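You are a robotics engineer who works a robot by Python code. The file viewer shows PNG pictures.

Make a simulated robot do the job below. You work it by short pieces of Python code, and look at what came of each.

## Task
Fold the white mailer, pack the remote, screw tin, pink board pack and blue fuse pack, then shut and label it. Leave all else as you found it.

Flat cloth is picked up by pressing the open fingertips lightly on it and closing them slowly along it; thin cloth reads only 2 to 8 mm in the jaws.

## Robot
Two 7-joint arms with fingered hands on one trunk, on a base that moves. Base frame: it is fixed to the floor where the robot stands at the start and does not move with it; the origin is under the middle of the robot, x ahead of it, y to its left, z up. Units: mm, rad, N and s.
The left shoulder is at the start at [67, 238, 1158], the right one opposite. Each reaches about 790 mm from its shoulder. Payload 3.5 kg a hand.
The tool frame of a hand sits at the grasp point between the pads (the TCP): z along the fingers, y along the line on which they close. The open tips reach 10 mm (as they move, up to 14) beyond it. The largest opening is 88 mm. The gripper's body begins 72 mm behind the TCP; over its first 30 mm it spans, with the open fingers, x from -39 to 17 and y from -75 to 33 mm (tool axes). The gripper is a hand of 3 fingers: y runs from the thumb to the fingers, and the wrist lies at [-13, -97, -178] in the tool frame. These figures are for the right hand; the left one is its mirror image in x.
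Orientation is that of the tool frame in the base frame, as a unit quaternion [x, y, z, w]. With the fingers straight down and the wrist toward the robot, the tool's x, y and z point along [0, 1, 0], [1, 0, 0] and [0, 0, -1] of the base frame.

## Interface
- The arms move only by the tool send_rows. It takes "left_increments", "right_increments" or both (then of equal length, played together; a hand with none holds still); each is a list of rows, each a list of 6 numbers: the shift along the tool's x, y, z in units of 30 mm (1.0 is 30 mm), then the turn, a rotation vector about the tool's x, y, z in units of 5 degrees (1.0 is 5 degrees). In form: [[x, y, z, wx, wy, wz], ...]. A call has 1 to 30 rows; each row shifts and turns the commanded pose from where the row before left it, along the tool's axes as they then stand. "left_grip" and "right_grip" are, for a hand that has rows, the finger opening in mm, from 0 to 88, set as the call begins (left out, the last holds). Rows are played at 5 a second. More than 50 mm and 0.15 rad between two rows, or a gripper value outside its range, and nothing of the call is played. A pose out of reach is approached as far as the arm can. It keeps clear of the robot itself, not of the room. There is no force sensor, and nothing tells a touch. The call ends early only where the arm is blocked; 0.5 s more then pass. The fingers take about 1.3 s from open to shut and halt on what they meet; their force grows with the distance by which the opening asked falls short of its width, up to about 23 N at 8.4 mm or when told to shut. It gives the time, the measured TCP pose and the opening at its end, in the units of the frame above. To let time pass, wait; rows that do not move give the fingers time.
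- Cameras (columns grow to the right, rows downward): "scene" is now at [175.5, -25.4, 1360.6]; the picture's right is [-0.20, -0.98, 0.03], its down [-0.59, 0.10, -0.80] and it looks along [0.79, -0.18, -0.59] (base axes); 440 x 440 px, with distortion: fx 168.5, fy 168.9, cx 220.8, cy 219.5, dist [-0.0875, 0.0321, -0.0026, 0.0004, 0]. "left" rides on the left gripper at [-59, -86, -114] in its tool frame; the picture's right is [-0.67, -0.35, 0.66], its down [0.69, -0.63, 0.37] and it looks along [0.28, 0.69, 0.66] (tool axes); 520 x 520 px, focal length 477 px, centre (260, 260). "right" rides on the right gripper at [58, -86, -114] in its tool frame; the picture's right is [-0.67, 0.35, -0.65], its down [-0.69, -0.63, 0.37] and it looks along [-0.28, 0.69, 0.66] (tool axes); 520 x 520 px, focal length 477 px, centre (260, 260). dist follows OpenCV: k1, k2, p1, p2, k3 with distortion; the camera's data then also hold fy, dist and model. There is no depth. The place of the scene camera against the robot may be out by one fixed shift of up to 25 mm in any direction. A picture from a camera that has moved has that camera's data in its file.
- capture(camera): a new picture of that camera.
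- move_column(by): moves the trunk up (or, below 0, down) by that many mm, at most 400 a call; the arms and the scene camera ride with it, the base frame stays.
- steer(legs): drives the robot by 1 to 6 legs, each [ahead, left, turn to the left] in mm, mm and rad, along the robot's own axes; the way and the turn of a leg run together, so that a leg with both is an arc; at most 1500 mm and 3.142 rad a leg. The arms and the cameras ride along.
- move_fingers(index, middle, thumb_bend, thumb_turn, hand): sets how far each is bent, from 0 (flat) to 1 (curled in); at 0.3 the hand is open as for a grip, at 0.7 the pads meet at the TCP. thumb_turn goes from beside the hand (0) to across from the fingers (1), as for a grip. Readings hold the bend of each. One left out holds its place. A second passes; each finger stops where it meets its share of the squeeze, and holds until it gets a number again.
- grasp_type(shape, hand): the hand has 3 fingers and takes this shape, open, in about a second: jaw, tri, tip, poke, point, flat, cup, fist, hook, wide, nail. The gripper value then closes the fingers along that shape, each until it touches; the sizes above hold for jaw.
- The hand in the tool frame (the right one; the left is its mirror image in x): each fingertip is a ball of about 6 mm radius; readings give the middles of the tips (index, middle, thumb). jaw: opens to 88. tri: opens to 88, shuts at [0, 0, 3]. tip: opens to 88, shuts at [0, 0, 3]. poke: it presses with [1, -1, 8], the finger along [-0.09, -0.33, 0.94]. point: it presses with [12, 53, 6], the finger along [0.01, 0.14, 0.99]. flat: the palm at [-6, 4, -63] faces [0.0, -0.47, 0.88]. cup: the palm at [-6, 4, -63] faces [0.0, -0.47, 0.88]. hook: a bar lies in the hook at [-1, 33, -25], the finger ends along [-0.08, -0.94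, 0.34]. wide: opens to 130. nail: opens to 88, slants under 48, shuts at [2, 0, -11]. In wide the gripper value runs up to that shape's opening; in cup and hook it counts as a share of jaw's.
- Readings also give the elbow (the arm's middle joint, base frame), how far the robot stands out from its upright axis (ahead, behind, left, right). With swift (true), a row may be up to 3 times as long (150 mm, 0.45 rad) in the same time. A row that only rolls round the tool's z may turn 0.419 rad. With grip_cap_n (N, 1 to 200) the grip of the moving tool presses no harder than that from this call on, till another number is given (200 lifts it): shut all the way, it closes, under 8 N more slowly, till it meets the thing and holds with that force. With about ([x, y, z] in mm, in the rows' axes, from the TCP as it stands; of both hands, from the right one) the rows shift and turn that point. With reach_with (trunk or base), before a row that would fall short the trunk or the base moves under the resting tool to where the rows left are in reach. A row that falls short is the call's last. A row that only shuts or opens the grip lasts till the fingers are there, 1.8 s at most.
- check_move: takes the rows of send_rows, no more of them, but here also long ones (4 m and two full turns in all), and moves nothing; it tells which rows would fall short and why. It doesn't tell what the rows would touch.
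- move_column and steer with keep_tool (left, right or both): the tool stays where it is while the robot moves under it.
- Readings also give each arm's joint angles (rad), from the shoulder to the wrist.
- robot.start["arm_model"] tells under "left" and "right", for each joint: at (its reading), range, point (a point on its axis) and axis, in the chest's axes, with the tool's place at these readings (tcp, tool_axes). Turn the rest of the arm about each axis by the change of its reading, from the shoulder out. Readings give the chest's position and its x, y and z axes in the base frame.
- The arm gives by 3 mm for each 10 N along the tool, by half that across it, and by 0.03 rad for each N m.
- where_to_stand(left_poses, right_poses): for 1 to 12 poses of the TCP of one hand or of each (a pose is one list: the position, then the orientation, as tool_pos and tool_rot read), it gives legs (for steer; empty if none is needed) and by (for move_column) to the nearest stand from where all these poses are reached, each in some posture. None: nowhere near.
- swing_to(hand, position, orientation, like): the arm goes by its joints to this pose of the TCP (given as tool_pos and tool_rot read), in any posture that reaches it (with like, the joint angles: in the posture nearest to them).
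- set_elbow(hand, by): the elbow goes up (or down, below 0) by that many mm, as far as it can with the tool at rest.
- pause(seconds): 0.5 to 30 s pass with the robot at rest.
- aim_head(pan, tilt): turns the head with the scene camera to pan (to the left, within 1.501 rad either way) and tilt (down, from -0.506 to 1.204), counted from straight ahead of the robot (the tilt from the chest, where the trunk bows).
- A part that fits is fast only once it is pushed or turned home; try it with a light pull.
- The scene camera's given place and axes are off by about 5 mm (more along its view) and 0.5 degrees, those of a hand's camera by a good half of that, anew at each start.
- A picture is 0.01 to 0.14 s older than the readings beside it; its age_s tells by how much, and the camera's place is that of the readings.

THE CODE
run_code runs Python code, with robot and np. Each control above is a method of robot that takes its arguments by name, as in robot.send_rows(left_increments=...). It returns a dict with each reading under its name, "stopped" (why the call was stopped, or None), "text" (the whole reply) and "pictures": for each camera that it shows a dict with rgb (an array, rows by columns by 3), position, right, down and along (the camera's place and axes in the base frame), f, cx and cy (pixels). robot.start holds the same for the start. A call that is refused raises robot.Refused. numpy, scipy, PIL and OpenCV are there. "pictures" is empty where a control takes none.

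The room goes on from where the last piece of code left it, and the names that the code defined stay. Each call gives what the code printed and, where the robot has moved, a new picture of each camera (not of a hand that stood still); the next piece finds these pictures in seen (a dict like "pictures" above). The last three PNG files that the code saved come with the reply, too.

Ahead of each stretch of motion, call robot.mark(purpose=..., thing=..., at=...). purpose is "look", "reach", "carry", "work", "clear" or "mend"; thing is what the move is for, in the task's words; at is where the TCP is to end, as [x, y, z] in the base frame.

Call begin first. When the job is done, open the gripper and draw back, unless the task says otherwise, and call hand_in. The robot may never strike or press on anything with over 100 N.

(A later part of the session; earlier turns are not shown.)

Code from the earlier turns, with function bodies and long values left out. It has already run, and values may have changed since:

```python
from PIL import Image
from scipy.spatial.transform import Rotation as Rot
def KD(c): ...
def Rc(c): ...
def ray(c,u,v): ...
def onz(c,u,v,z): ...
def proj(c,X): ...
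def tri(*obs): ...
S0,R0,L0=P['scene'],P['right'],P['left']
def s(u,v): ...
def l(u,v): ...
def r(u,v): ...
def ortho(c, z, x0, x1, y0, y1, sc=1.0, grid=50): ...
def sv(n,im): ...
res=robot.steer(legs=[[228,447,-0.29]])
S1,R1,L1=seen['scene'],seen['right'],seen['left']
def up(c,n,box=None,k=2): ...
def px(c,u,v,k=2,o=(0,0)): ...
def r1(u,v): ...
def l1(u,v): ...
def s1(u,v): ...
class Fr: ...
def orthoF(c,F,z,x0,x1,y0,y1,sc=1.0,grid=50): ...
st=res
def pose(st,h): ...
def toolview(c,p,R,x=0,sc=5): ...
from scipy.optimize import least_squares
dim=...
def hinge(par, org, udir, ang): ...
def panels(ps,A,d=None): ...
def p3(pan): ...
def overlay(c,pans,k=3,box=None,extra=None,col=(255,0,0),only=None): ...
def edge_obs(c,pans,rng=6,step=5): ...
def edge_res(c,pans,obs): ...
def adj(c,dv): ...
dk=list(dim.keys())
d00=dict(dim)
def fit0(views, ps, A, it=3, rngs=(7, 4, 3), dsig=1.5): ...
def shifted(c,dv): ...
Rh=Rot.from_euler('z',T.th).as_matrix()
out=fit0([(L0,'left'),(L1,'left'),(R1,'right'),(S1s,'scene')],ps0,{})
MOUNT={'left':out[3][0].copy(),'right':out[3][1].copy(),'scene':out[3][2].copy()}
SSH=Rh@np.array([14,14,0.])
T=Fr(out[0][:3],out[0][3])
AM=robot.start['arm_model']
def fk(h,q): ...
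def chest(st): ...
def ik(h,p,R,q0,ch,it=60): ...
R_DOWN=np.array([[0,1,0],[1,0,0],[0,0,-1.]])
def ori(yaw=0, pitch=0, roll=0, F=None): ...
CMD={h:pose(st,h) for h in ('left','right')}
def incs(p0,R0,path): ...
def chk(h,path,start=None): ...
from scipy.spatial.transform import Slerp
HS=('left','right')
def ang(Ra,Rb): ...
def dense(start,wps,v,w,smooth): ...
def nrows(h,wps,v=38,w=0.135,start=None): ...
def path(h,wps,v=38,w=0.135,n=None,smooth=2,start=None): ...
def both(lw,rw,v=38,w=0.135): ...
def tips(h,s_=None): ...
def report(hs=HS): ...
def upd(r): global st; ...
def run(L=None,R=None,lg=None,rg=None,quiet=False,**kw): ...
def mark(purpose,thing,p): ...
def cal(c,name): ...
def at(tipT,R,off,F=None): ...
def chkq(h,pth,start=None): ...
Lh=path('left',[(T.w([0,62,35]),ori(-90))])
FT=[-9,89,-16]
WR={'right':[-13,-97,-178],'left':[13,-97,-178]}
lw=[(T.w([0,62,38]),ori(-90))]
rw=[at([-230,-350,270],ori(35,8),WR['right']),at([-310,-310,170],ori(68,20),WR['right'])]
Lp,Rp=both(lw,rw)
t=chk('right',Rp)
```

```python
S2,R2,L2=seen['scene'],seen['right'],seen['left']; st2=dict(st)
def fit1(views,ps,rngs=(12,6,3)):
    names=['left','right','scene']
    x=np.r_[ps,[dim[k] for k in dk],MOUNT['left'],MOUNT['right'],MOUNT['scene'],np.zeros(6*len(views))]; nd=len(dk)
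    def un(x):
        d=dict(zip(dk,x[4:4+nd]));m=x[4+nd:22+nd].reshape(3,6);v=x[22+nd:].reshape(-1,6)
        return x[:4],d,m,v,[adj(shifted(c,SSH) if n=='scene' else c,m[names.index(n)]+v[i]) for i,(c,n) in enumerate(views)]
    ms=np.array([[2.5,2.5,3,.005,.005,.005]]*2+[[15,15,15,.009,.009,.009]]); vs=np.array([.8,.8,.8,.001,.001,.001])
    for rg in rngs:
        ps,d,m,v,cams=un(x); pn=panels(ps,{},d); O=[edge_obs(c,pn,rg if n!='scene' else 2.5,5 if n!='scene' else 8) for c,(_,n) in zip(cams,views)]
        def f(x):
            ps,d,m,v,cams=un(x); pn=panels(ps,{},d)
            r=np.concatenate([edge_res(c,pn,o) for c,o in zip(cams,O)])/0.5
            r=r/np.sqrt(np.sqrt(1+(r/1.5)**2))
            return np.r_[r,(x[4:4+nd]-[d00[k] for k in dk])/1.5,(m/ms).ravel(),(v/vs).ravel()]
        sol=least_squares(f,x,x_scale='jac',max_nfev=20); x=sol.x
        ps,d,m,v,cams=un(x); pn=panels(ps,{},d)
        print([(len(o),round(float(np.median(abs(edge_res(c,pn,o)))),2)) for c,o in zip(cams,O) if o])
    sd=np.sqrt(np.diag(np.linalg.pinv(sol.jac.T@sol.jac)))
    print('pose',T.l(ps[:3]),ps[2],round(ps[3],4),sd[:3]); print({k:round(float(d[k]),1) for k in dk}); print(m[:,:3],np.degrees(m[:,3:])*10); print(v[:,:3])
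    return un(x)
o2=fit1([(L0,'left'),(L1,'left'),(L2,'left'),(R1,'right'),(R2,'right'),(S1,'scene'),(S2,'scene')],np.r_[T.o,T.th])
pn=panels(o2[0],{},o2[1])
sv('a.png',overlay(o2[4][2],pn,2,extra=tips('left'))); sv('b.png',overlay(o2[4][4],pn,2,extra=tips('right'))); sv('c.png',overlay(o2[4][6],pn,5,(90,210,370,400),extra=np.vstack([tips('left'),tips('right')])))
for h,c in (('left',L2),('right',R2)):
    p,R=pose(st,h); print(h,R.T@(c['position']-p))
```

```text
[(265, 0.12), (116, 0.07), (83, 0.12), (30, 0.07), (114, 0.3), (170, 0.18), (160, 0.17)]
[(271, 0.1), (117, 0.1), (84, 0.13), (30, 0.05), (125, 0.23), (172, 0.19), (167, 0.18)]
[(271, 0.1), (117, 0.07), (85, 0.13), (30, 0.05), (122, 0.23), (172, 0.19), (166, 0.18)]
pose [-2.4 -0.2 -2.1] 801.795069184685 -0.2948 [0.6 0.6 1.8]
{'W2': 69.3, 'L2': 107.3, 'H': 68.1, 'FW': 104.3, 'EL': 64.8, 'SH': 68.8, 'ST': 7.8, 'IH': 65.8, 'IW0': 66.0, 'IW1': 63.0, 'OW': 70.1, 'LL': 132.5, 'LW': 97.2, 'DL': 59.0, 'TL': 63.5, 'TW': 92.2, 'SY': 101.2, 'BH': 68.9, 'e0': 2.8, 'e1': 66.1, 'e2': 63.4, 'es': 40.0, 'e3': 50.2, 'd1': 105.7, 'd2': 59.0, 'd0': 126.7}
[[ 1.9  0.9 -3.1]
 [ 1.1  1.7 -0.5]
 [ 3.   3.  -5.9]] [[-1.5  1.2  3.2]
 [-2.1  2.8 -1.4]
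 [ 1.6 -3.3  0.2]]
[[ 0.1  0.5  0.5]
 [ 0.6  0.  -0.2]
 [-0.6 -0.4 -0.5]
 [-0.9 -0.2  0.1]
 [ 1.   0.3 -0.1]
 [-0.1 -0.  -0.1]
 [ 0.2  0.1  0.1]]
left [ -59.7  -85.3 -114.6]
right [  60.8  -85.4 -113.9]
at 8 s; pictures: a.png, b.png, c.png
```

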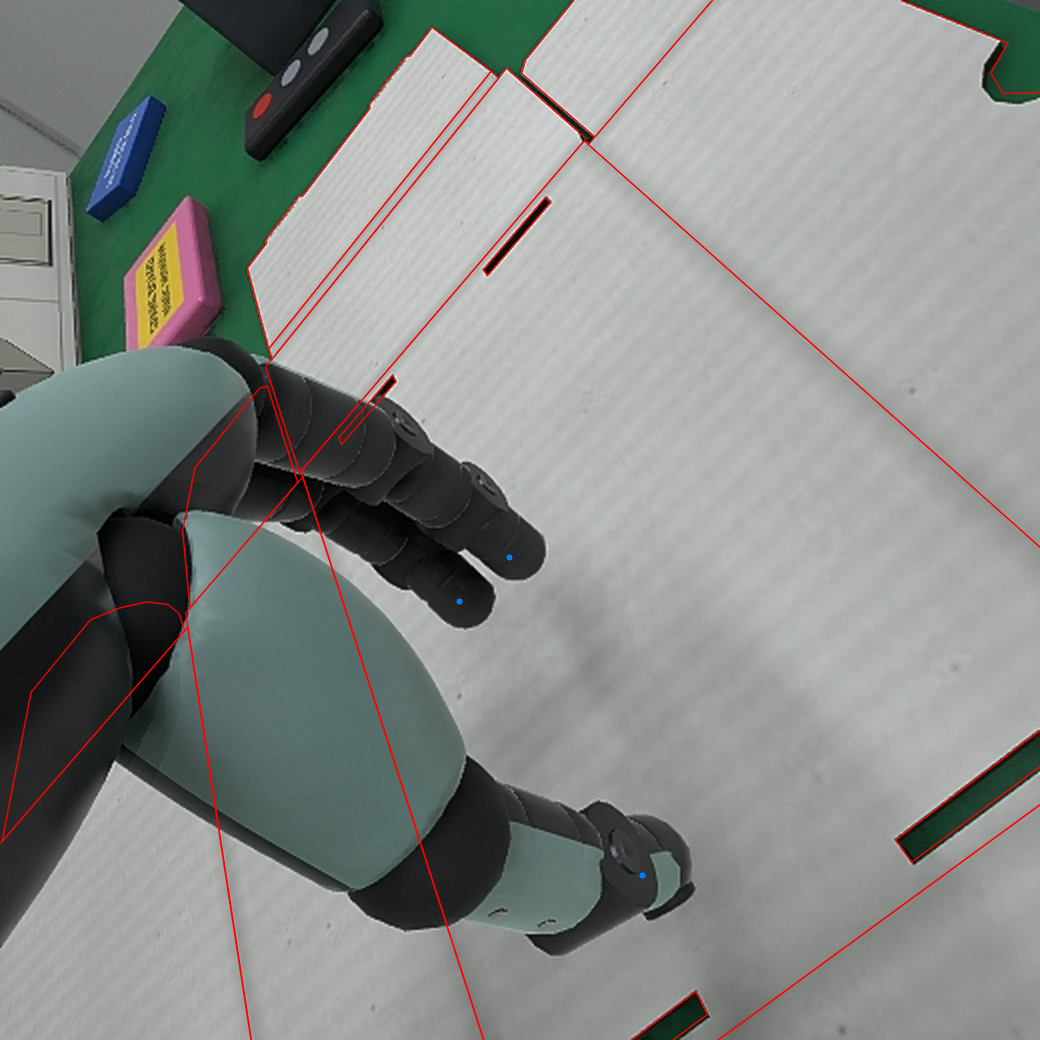

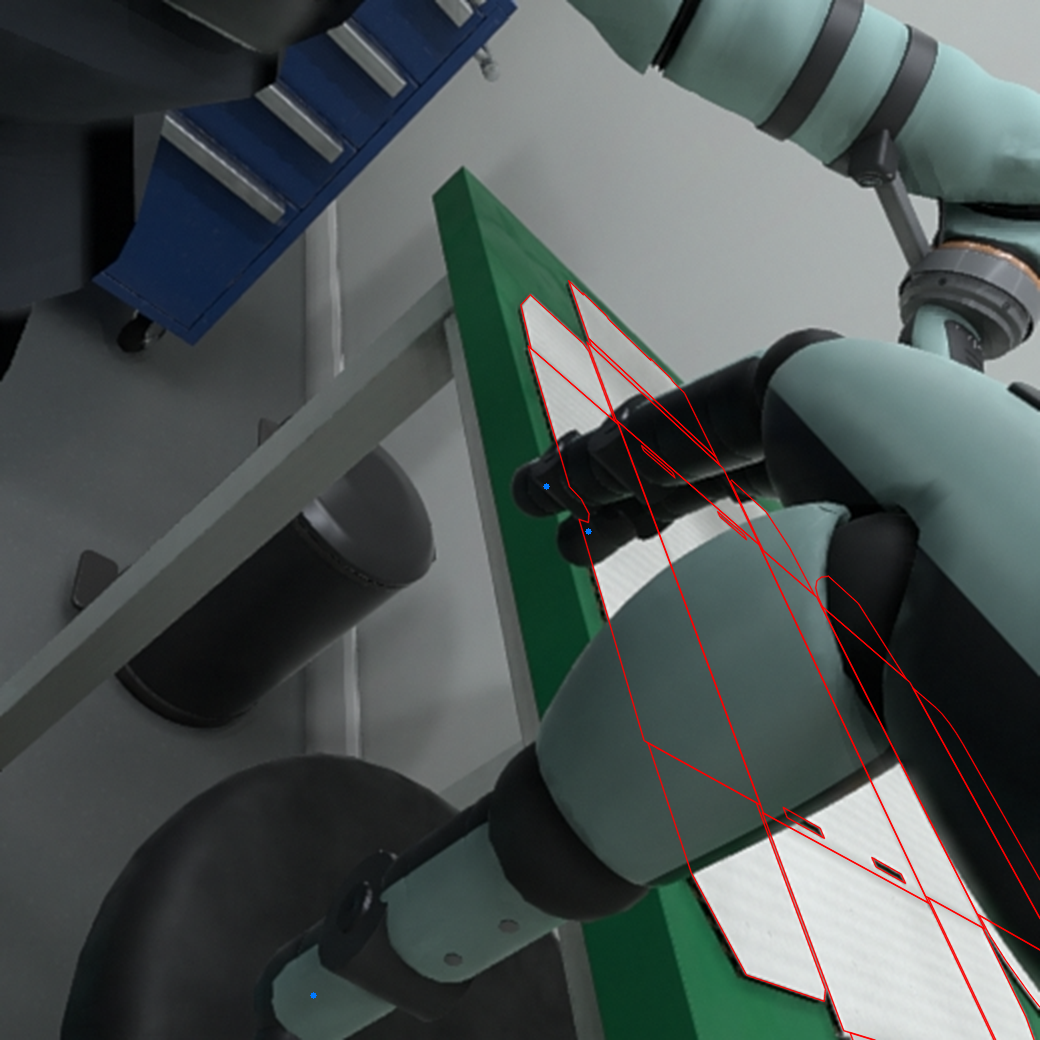

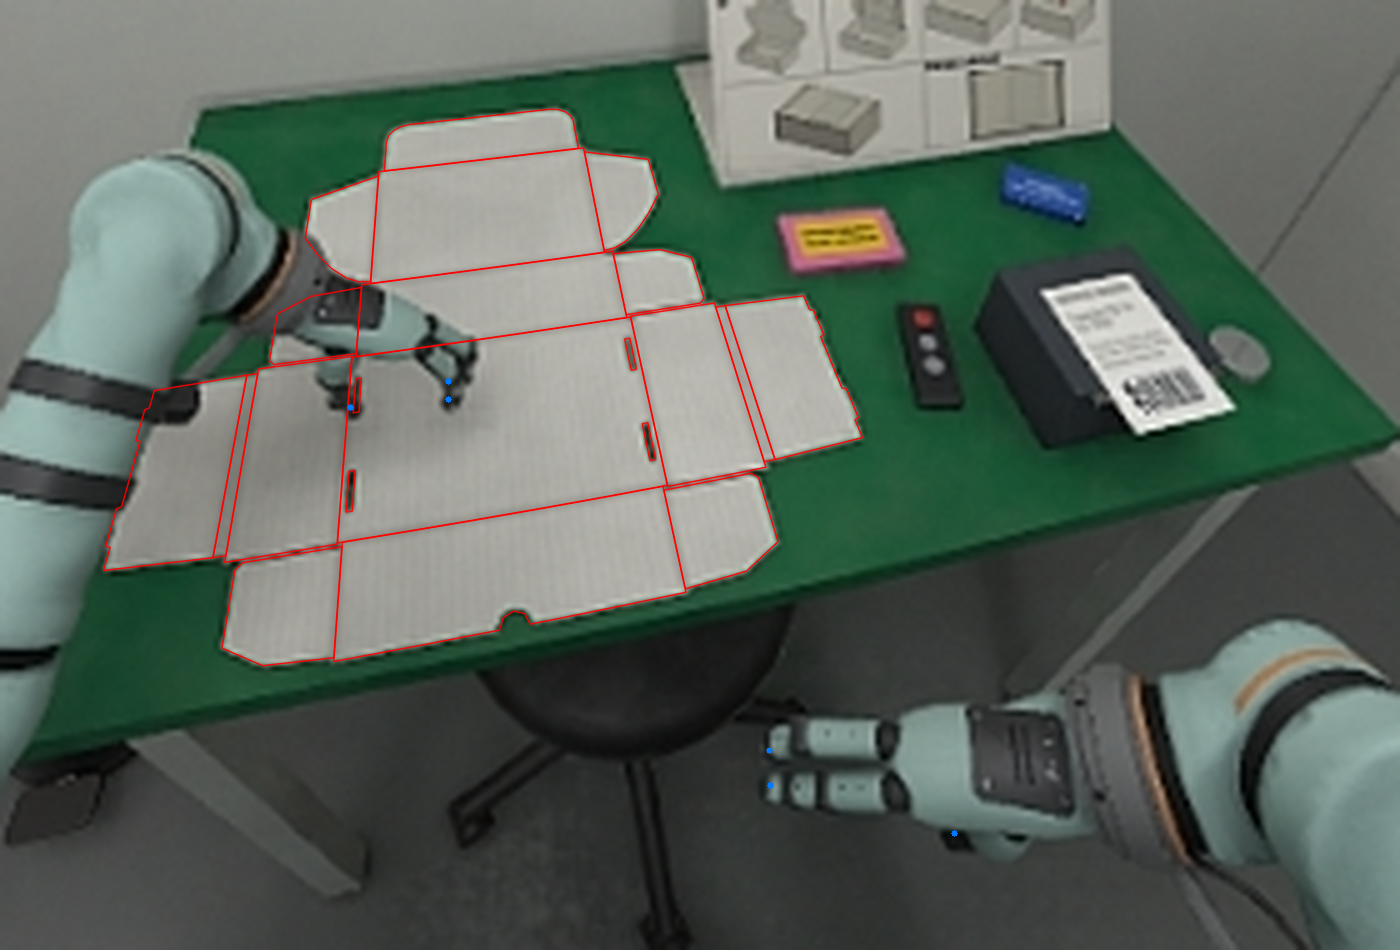

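```python
dim.update({k:float(v) for k,v in o2[1].items()})
for i,n in enumerate(('left','right','scene')): MOUNT[n]=o2[2][i].copy()
T=Fr(o2[0][:3],o2[0][3])
tg=(T.w([3,60,6.5]),ori(-90))
mark('reach','white mailer',tg[0])
run(path('left',[tg],v=11))
print(T.l(CMD['left'][0]))
```

```text
t 9.2
left T [ 1.9 60.6 11.2] err [-1.1  0.6  4.7] [-0.2 -0.   0.1] open 51.1 jaw [0.47, 0.47, 0.47, 1.0] 
   tips [[-4.9, 31.2, 4.0], [9.1, 32.3, 3.0], [-0.5, -33.2, 2.2]] -> [[-3.0, 29.4, 7.3], [11.0, 28.3, 8.3], [1.3, 93.8, 8.9]] 
   q [0.75, 0.23, -0.19, 1.35, 1.6, -1.96, -0.45] elbow [-250.9  250.8  127.2]
[ 3.  60.   6.5]
at 9 s; pictures: scene, left
```

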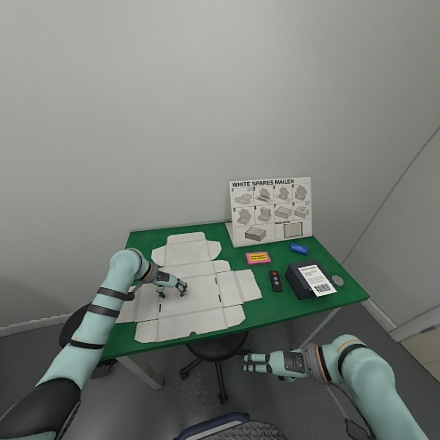

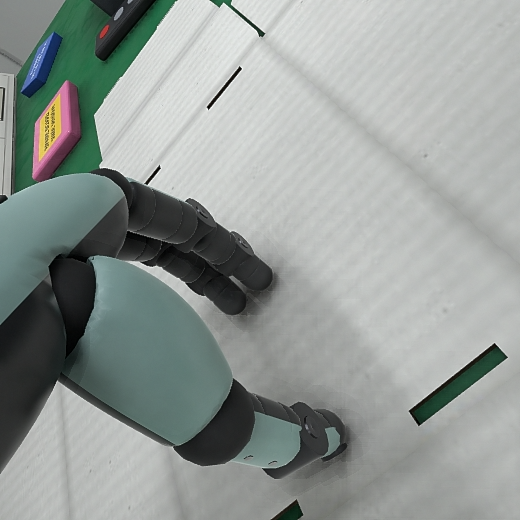

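```python
tg=(T.w([-97,60,7.3]),ori(-90))
mark('work','white mailer',tg[0])
run(path('left',[tg],v=16))
mark('reach','white mailer',CMD['right'][0])
upd(robot.grasp_type(shape='flat',hand='right')); report(('right',))
```

```text
t 11.3
left T [-99.   62.   11.4] err [-2.   2.   4.1] [ 0.  -0.1  0.1] open 46.2 jaw [0.53, 0.49, 0.47, 1.0] 
   tips [[-5.6, 24.6, 2.7], [9.3, 28.6, 3.1], [0.0, -29.8, 3.0]] -> [[-104.5, 37.3, 8.7], [-89.6, 33.4, 8.3], [-99.0, 91.8, 8.4]] 
   q [0.49, 0.31, -0.3, 1.82, 1.64, -2.0, -0.21] elbow [-319.6  287.8   88.7]
right T [-262.5 -163.    38.9] err [0.3 0.9 0.9] [0.2 0.2 0. ] open 0.0 flat [0.01, 0.05, 0.32, 0.16] 
   tips [[8.7, 79.6, -18.0], [-9.0, 84.3, -11.4], [41.8, 42.3, -36.0]] -> [[-244.7, -96.2, 83.2], [-225.8, -96.6, 78.5], [-290.8, -122.0, 87.4]] 
   q [-0.33, 0.21, 0.04, 2.48, 1.66, -1.77, -0.4] elbow [-579.3 -319.8   76. ]
at 12 s; pictures: scene, right, left
```

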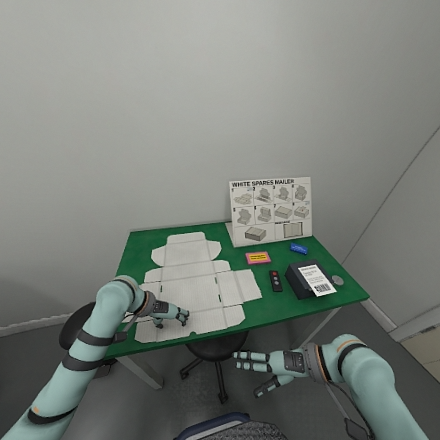

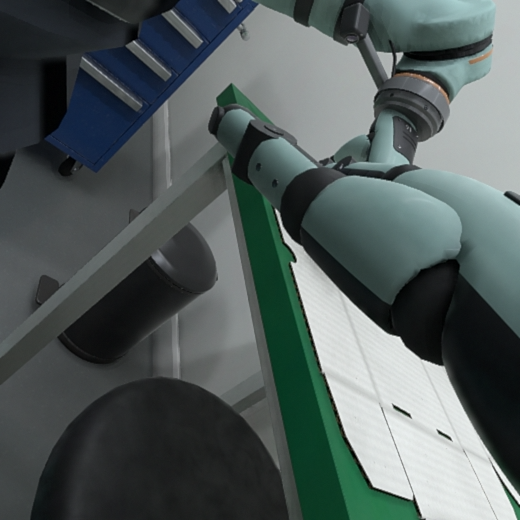

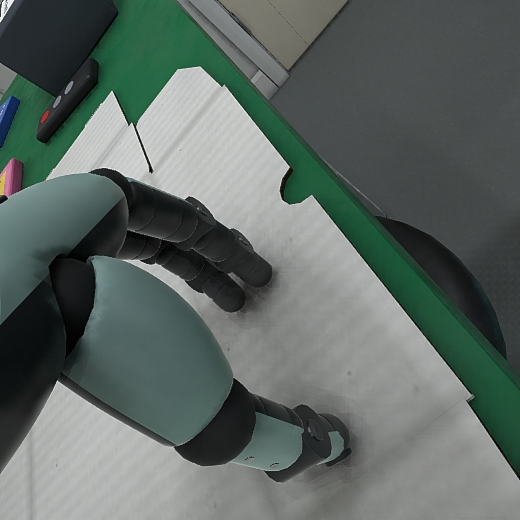

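```python
S3,R3,L3=seen['scene'],seen['right'],seen['left']
def zoom(c,box,k=8,g=0.6):
    a=(255*(c['rgb']/255.)**g).astype(np.uint8); im=Image.fromarray(a).crop(box); return np.array(im.resize((im.width*k,im.height*k),Image.LANCZOS))
sv('a.png',np.hstack([zoom(L2,(285,385,365,485)),zoom(L3,(285,385,365,485)),zoom(R3,(195,90,275,190))]))
pn=panels(np.r_[T.o,T.th],{}); pn2=panels(np.r_[T.o-[0,0,3],T.th],{})
c=cal(R3,'right'); a=overlay(c,None,8,(320,410,440,520),extra=np.vstack([p3(pn['efR']),p3(pn2['efR'])])); 
sv('b.png',np.hstack([a,zoom(L3,(260,145,340,255),8,1)]))
print(T.l(onz(c,232,84,T.o[2]-3)))
```

```text
[-148.4  277.9   -3. ]
at 12 s; pictures: a.png, b.png
```

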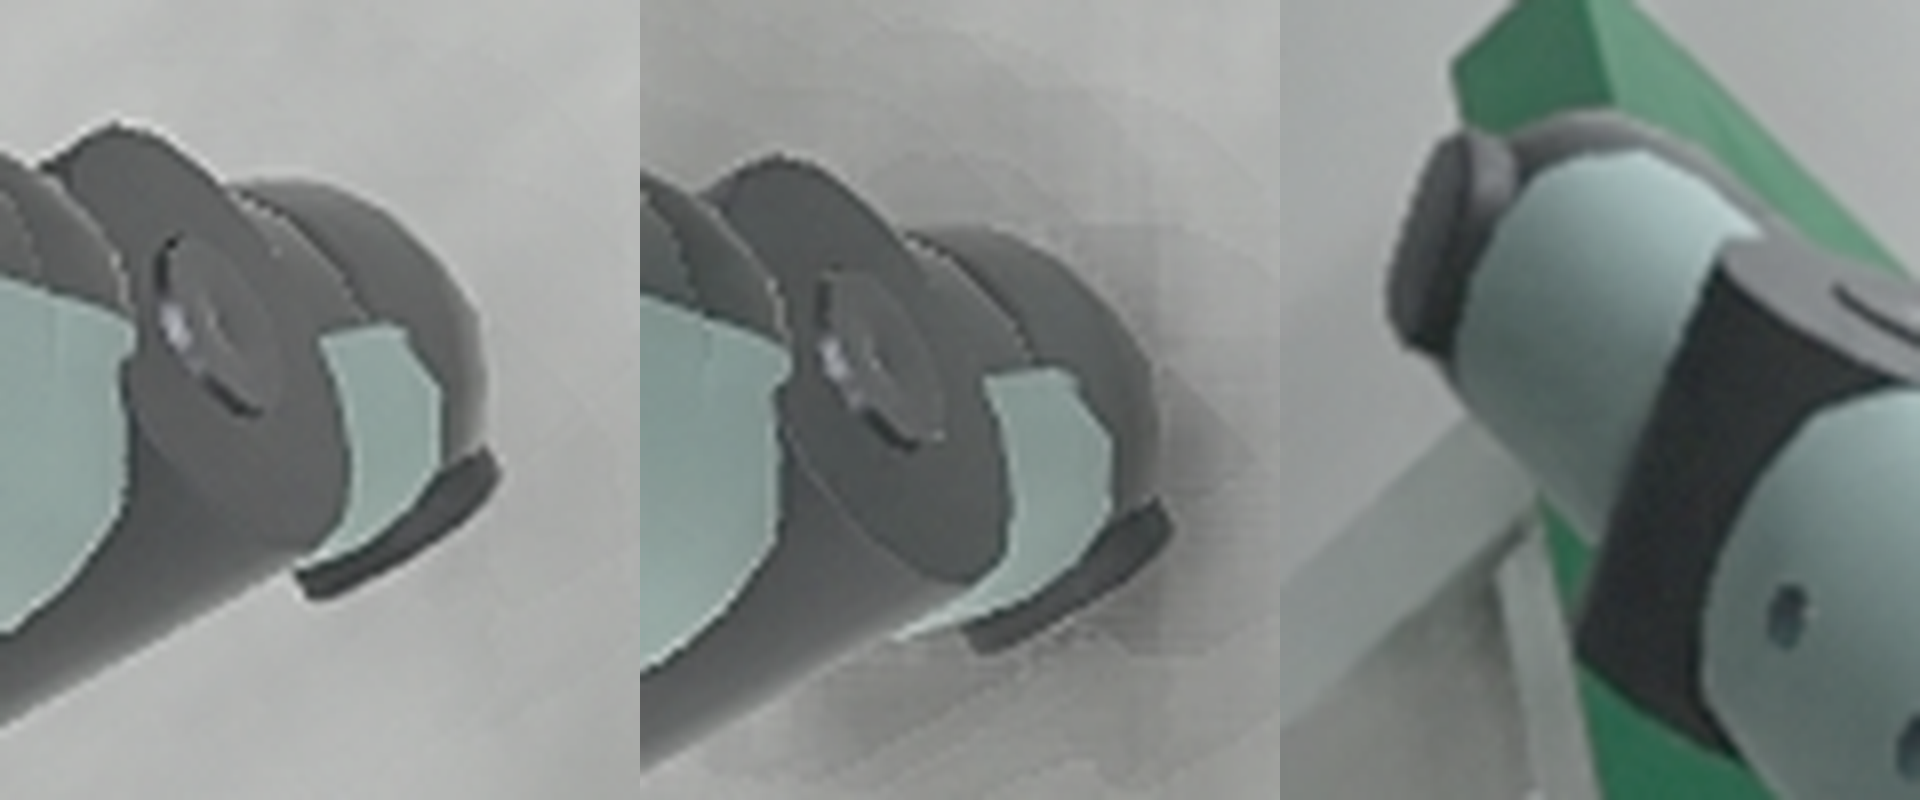

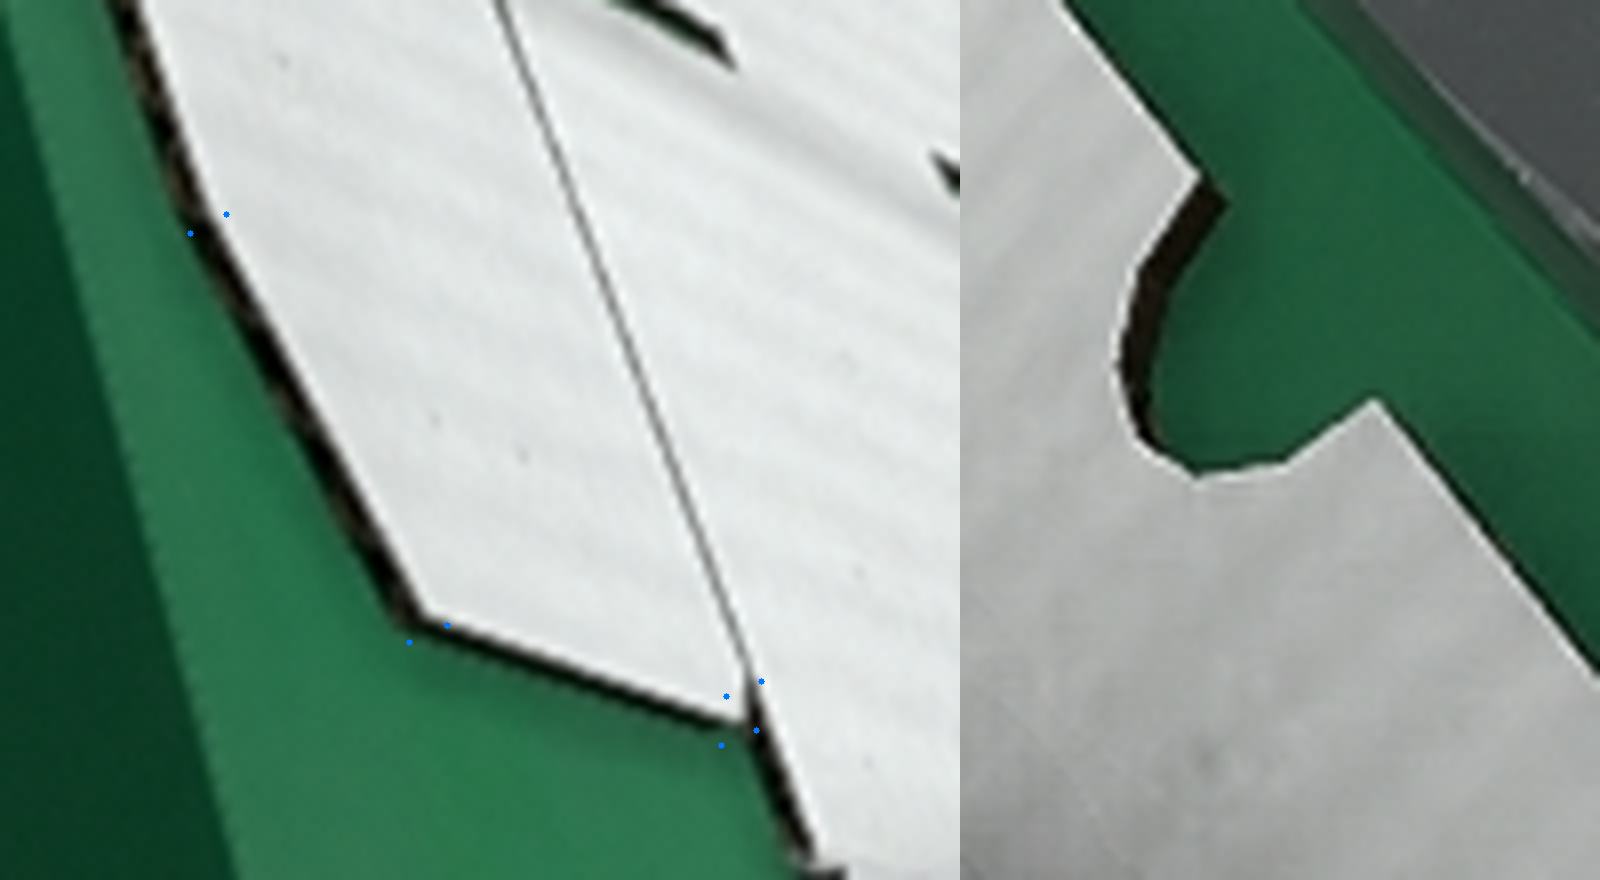

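```python
w=[(T.w([-85,55,24]),ori(-90)),(T.w([6,15,22]),ori(-90))]
mark('mend','white mailer',w[-1][0])
run(path('left',w,v=25,smooth=1),lg=88,quiet=True)
upd(robot.grasp_type(shape='wide',hand='left')); report(('left',))
```

```text
left T [ 3.9 17.1 23.9] err [-2.1  2.1  1.9] [-0.1 -0.   0.1] open 128.3 wide [0.14, 0.17, 0.0, 1.0] 
   tips [[-5.3, 68.6, -10.7], [9.3, 68.5, -10.0], [0.1, -69.8, -11.7]] -> [[-1.3, -51.5, 34.7], [13.3, -51.4, 34.0], [3.9, 86.9, 35.5]] 
   q [0.82, 0.21, -0.3, 1.33, 1.58, -1.87, -0.39] elbow [-235.6  236.6  140.4]
at 15 s; pictures: scene, left
```

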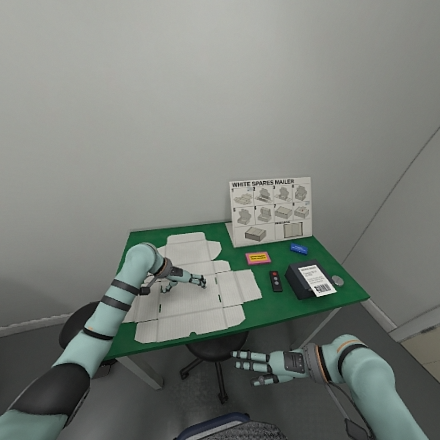

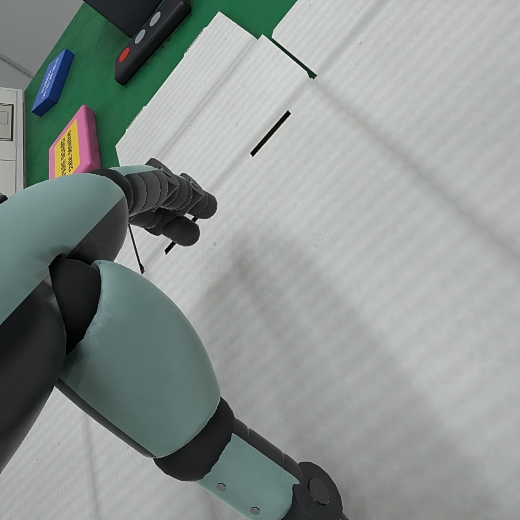

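```python
def sync(h,k=0.7):
    p,R=pose(st,h); p0,R0=CMD[h]
    CMD[h]=(p0+k*(p-p0),Rot.from_rotvec(.5*k*Rot.from_matrix(R@R0.T).as_rotvec()).as_matrix()@R0)
sync('left',.9); sync('right')
tg=(T.w([6,15,-7.8]),ori(-90))
mark('work','white mailer',T.w([-94,15,-7.8]))
Lp=path('left',[tg],v=12)
Lp+=path('left',[(T.w([-19,15,-7.8]),ori(-90))],v=10,start=tg)
run(Lp)
```

```text
t 16.9
left T [-17.5  13.5  -5.6] err [ 1.5 -1.5  2.2] [-0.5 -0.1  0.2] open 130.3 wide [0.13, 0.14, 0.0, 1.0] 
   tips [[-4.8, 70.7, -12.0], [9.9, 72.3, -11.9], [0.6, -70.5, -12.5]] -> [[-22.0, -57.1, 7.0], [-7.3, -58.6, 6.9], [-17.1, 84.1, 6.3]] 
   q [0.75, 0.24, -0.39, 1.38, 1.55, -1.75, -0.43] elbow [-253.3  249.5  127.9]
at 17 s; pictures: scene, left
```

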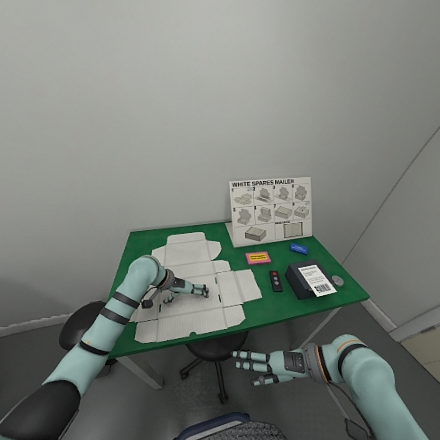

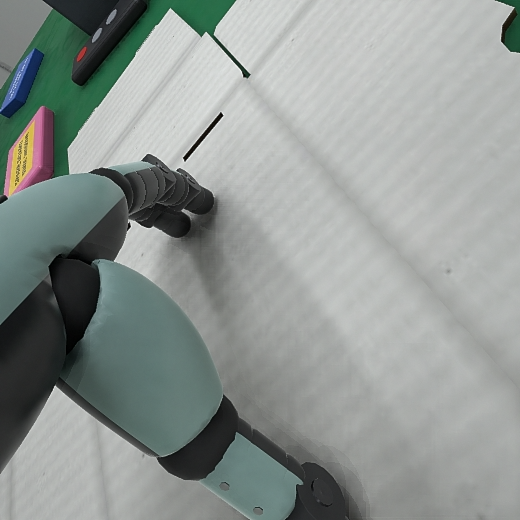

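```python
PS=np.r_[T.o,T.th]; AN={}
def fitp(views,free=(),pose_free=True,rngs=(12,6,3),skip=(),asig=15,pts=()):
    global PS,AN
    ps=PS.copy(); A=dict(AN); free=list(free); nf=len(free)
    x=np.r_[0,0,0,[A.get(k,0.) for k in free],np.zeros(6*len(views))]; x0=x.copy()
    cs=[cal(c,n) for c,n in views]; vs=np.array([.8,.8,.8,.0012,.0012,.0012])
    def un(x):
        p=ps+np.r_[x[0],x[1],0,x[2]]; a={**A,**dict(zip(free,x[3:3+nf]))}; v=x[3+nf:].reshape(-1,6)
        return p,a,[adj(c,v[i]) for i,c in enumerate(cs)],v
    for rg in rngs:
        p,a,cams,v=un(x); pn={k:q for k,q in panels(p,a).items() if k not in skip}
        O=[edge_obs(c,pn,rg if n!='scene' else max(2,rg*.35),5 if n!='scene' else 7) if rg else [] for c,(_,n) in zip(cams,views)]
        def f(x):
            p,a,cams,v=un(x); pn=panels(p,a)
            r=np.concatenate([edge_res(c,pn,o) for c,o in zip(cams,O)])/0.5
            r=r/np.sqrt(np.sqrt(1+(r/1.5)**2))
            rp=[(proj(cams[vi],p3(pn[nm])[k])[0]-uv)/.3 for vi,nm,k,uv in pts]
            sg=np.array([30,30,.2]) if pose_free else np.array([.3,.3,.002])
            return np.r_[r,np.ravel(rp),x[:3]/sg,(x[3:3+nf]-x0[3:3+nf])/asig,(v/vs).ravel()]
        sol=least_squares(f,x,x_scale='jac',max_nfev=20); x=sol.x
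    p,a,cams,v=un(x); pn=panels(p,a); sd=np.sqrt(np.diag(np.linalg.pinv(sol.jac.T@sol.jac)))
    print([(len(o),round(float(np.median(abs(edge_res(c,pn,o)))),2)) for c,o in zip(cams,O) if o],[np.round(proj(cams[vi],p3(pn[nm])[k])[0]-uv,1).tolist() for vi,nm,k,uv in pts])
    print('pose',T.l(p[:3]),'yaw',round(np.degrees(p[3]-T.th),2),{k:(round(float(a[k]),1),round(float(s_),1)) for k,s_ in zip(free,sd[3:])})
    PS,AN=p,a; return cams
cams=fitp([(seen['left'],'left'),(seen['scene'],'scene')],rngs=(16,8,3))
sv('a.png',overlay(cams[0],panels(PS,AN),2))
```

```text
[(62, 0.06), (176, 0.18)] []
pose [-0.   0.3  0. ] yaw 0.06 {}
at 17 s; pictures: a.png
```

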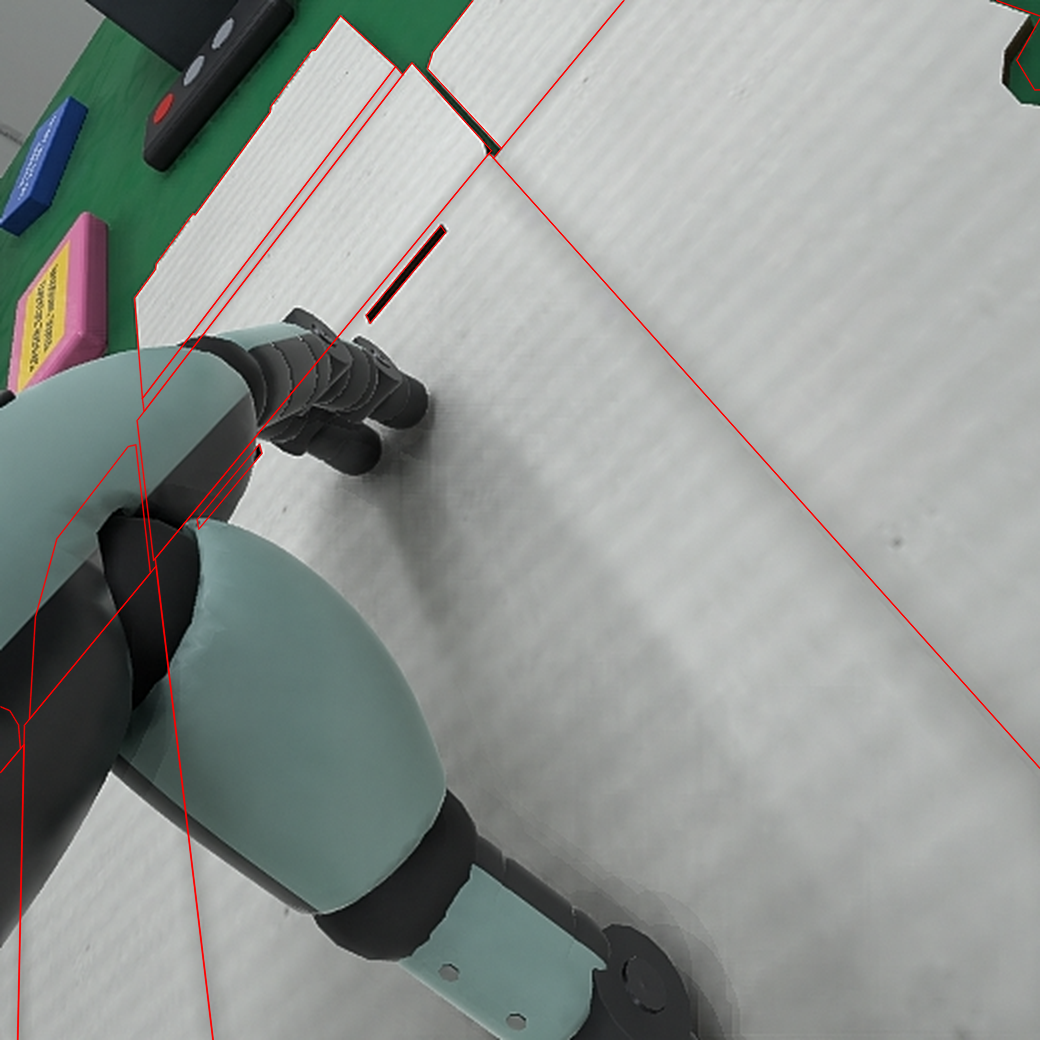

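```python
tg=(T.w([-140,-80,40]),ori(0,25))
Rp=path('right',[(T.w([-200,-125,50]),ori(40,22)),tg])
t=chk('right',Rp); print(t)
if t.startswith('every'):
    mark('reach','white mailer',tg[0])
    upd(robot.grasp_type(shape='nail',hand='right'))
    run(None,Rp,rg=22)
```

```text
right hand would fall short: row 3, 4, 5, 6, 7, 8, 9, 10 (row 3: the arm would meet the robot's body; short by 10.0 mm and 0.07 rad; another posture of the arm reaches the last pose; with reach_with the robot looks for a place from which the rows are in reach)
right fingertips at the last pose, as now bent (base frame): [[693.0, 237.0, 896.0], [696.0, 216.0, 896.0], [663.0, 271.0, 899.0]]
at 17 s; pictures: scene
```

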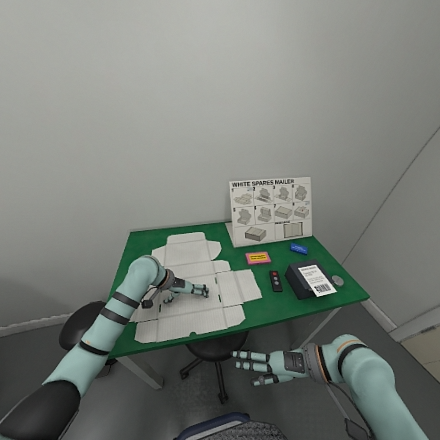

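```python
for yaw,pit in ((0,25),(0,15),(0,5),(15,25),(15,15),(25,25),(25,15)):
    tg=(T.w([-135,-80,40]),ori(yaw,pit))
    Rp=path('right',[(T.w([-170,-120,60]),ori(55,15)),tg])
    Rp+=[(T.w([-130,-80,-2]),ori(yaw,pit)),(T.w([-90,-80,55]),ori(yaw,pit))]
    print(yaw,pit,len(Rp),chk('right',Rp).split('\n')[0][:230])
```

```text
0 25 13 every row is in reach
0 15 13 every row is in reach
0 5 13 every row is in reach
15 25 12 every row is in reach
15 15 11 every row is in reach
25 25 10 every row is in reach
25 15 10 every row is in reach
at 17 s; pictures: scene
```

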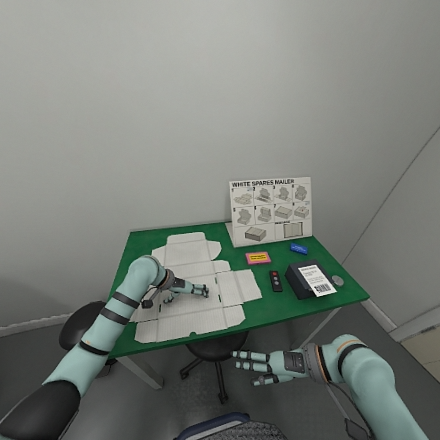

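```python
tg=(T.w([-137,-80,25]),ori(0,22))
Rp=path('right',[(T.w([-170,-120,55]),ori(55,15)),tg])
t=chk('right',Rp); print(t)
if t.startswith('every'):
    mark('reach','white mailer',tg[0])
    upd(robot.grasp_type(shape='nail',hand='right'))
    run(None,Rp,rg=22); report(('left',))
    c={k:robot.capture(camera=k)['pictures'][k] for k in ('left','right')}
    sv('a.png',overlay(cal(c['right'],'right'),panels(PS,AN),2,extra=tips('right')))
    sv('b.png',overlay(cal(c['left'],'left'),panels(PS,AN),2,extra=tips('right')))
```

```text
every row is in reach
right fingertips at the last pose, as now bent (base frame): [[698.0, 235.0, 877.0], [701.0, 215.0, 877.0], [669.0, 269.0, 882.0]]
t 21.2
right T [-138.2  -79.9   25.2] err [-1.2  0.1  0.2] [-0.2  0.   0. ] open 22.1 nail [0.71, 0.93, 0.5, 1.0] 
   tips [[1.2, 16.8, -10.0], [-7.7, -3.7, -40.0], [0.8, -17.2, -11.7]] -> [[-126.4, -78.6, 40.8], [-156.6, -87.5, 60.9], [-158.6, -79.1, 29.6]] 
   q [-0.15, -0.03, -0.69, 2.23, -0.35, -1.31, 0.89] elbow [-524.7 -233.6   52.2]
left T [-17.7  12.2  -5.4] err [ 1.3 -2.8  2.4] [-0.8 -0.   0.1] open 130.4 wide [0.13, 0.15, 0.0, 1.0] 
   tips [[-4.8, 70.7, -12.0], [8.9, 71.2, -11.8], [0.6, -70.5, -12.5]] -> [[-22.4, -58.3, 7.6], [-8.7, -58.8, 7.4], [-17.2, 82.9, 6.1]] 
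   q [0.75, 0.24, -0.39, 1.38, 1.56, -1.76, -0.43] elbow [-253.3  249.5  127.9]
at 21 s; pictures: scene, right, a.png, b.png
```

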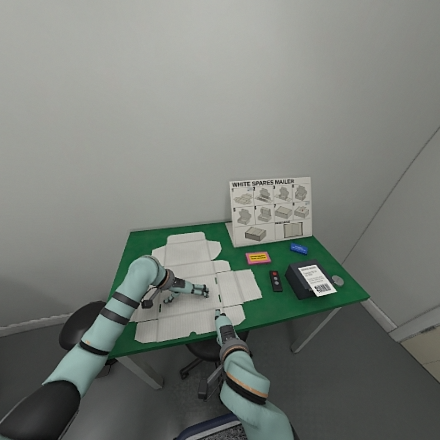

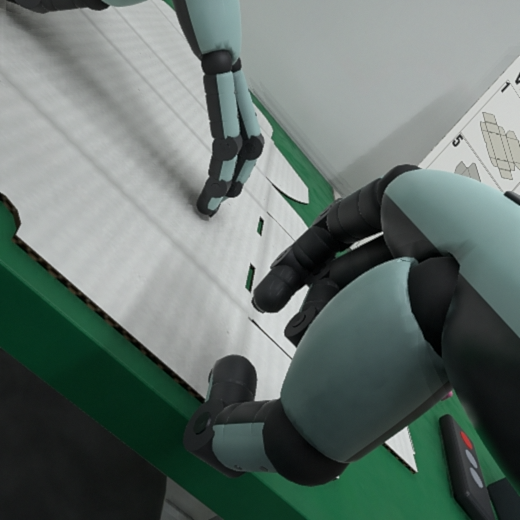

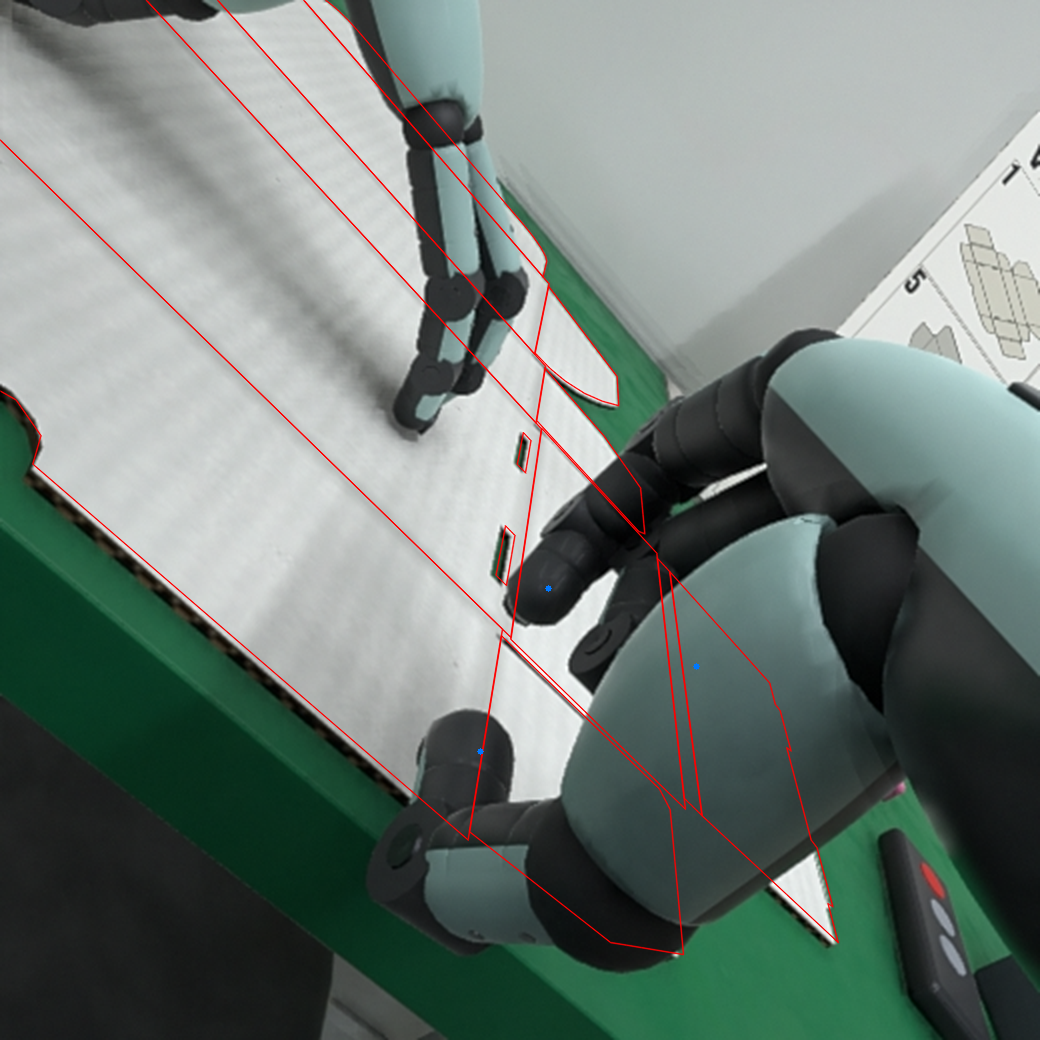

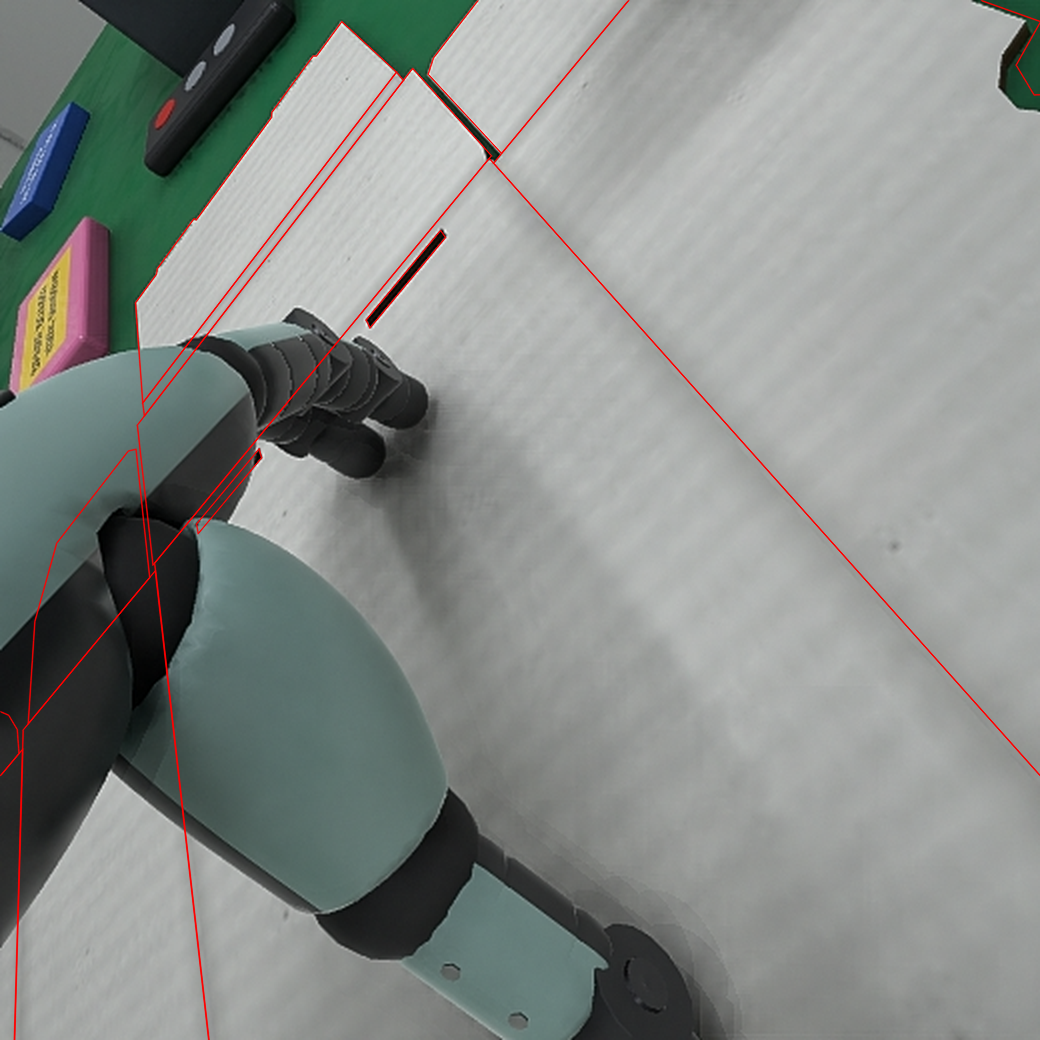

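```python
R4=c['right']; st4=dict(st)
def tool_on_x(cam,h,u,v,x,s_=None):
    p,R=pose(s_ or st,h); o,d=ray(cam,u,v); o=R.T@(o-p); d=R.T@d; return o+d*(x-o[0])/d[0]
cc=cal(R4,'right')
print('thumb tip',tool_on_x(cc,'right',235.5,375.5,.8),'IP cap',tool_on_x(cc,'right',200.5,424,8),tool_on_x(cc,'right',200.5,424,10))
print('index tip',tool_on_x(cc,'right',271,296,1.2))
c0=cal(R1,'right'); s1_=res
print('jaw thumb IP cap',tool_on_x(c0,'right',177,453,9,res),'jaw index caps',tool_on_x(c0,'right',279,224,13,res),tool_on_x(c0,'right',308,211,14,res))
print('left index DIP,PIP,MCP on plane x=-22:')
for u,v in ((414,412),(433,377),(452,295),(435,120)):
    o,d=ray(cc,u/2-.25,v/2-.25); o=T.l(o); d=T.R.T@d; print(o+d*(-26-o[0])/d[0])
sv('a.png',np.hstack([zoom(R4,(170,335,290,485),7,.5),zoom(R4,(175,110,295,260),7,.6)]))
```

```text
thumb tip [  0.8 -16.6  -9.4] IP cap [  8.  -38.5 -17.3] [ 10.  -40.5 -21.2]
index tip [ 1.2 16.3 -8.7]
jaw thumb IP cap [  9.  -46.1 -16.4] jaw index caps [ 13.   39.6 -13.4] [ 14.   33.1 -30.9]
left index DIP,PIP,MCP on plane x=-22:
[-26.  -57.    5.7]
[-26.  -53.4  16.4]
[-26.  -41.2  34.9]
[-26.   -9.3  60. ]
at 21 s; pictures: a.png
```

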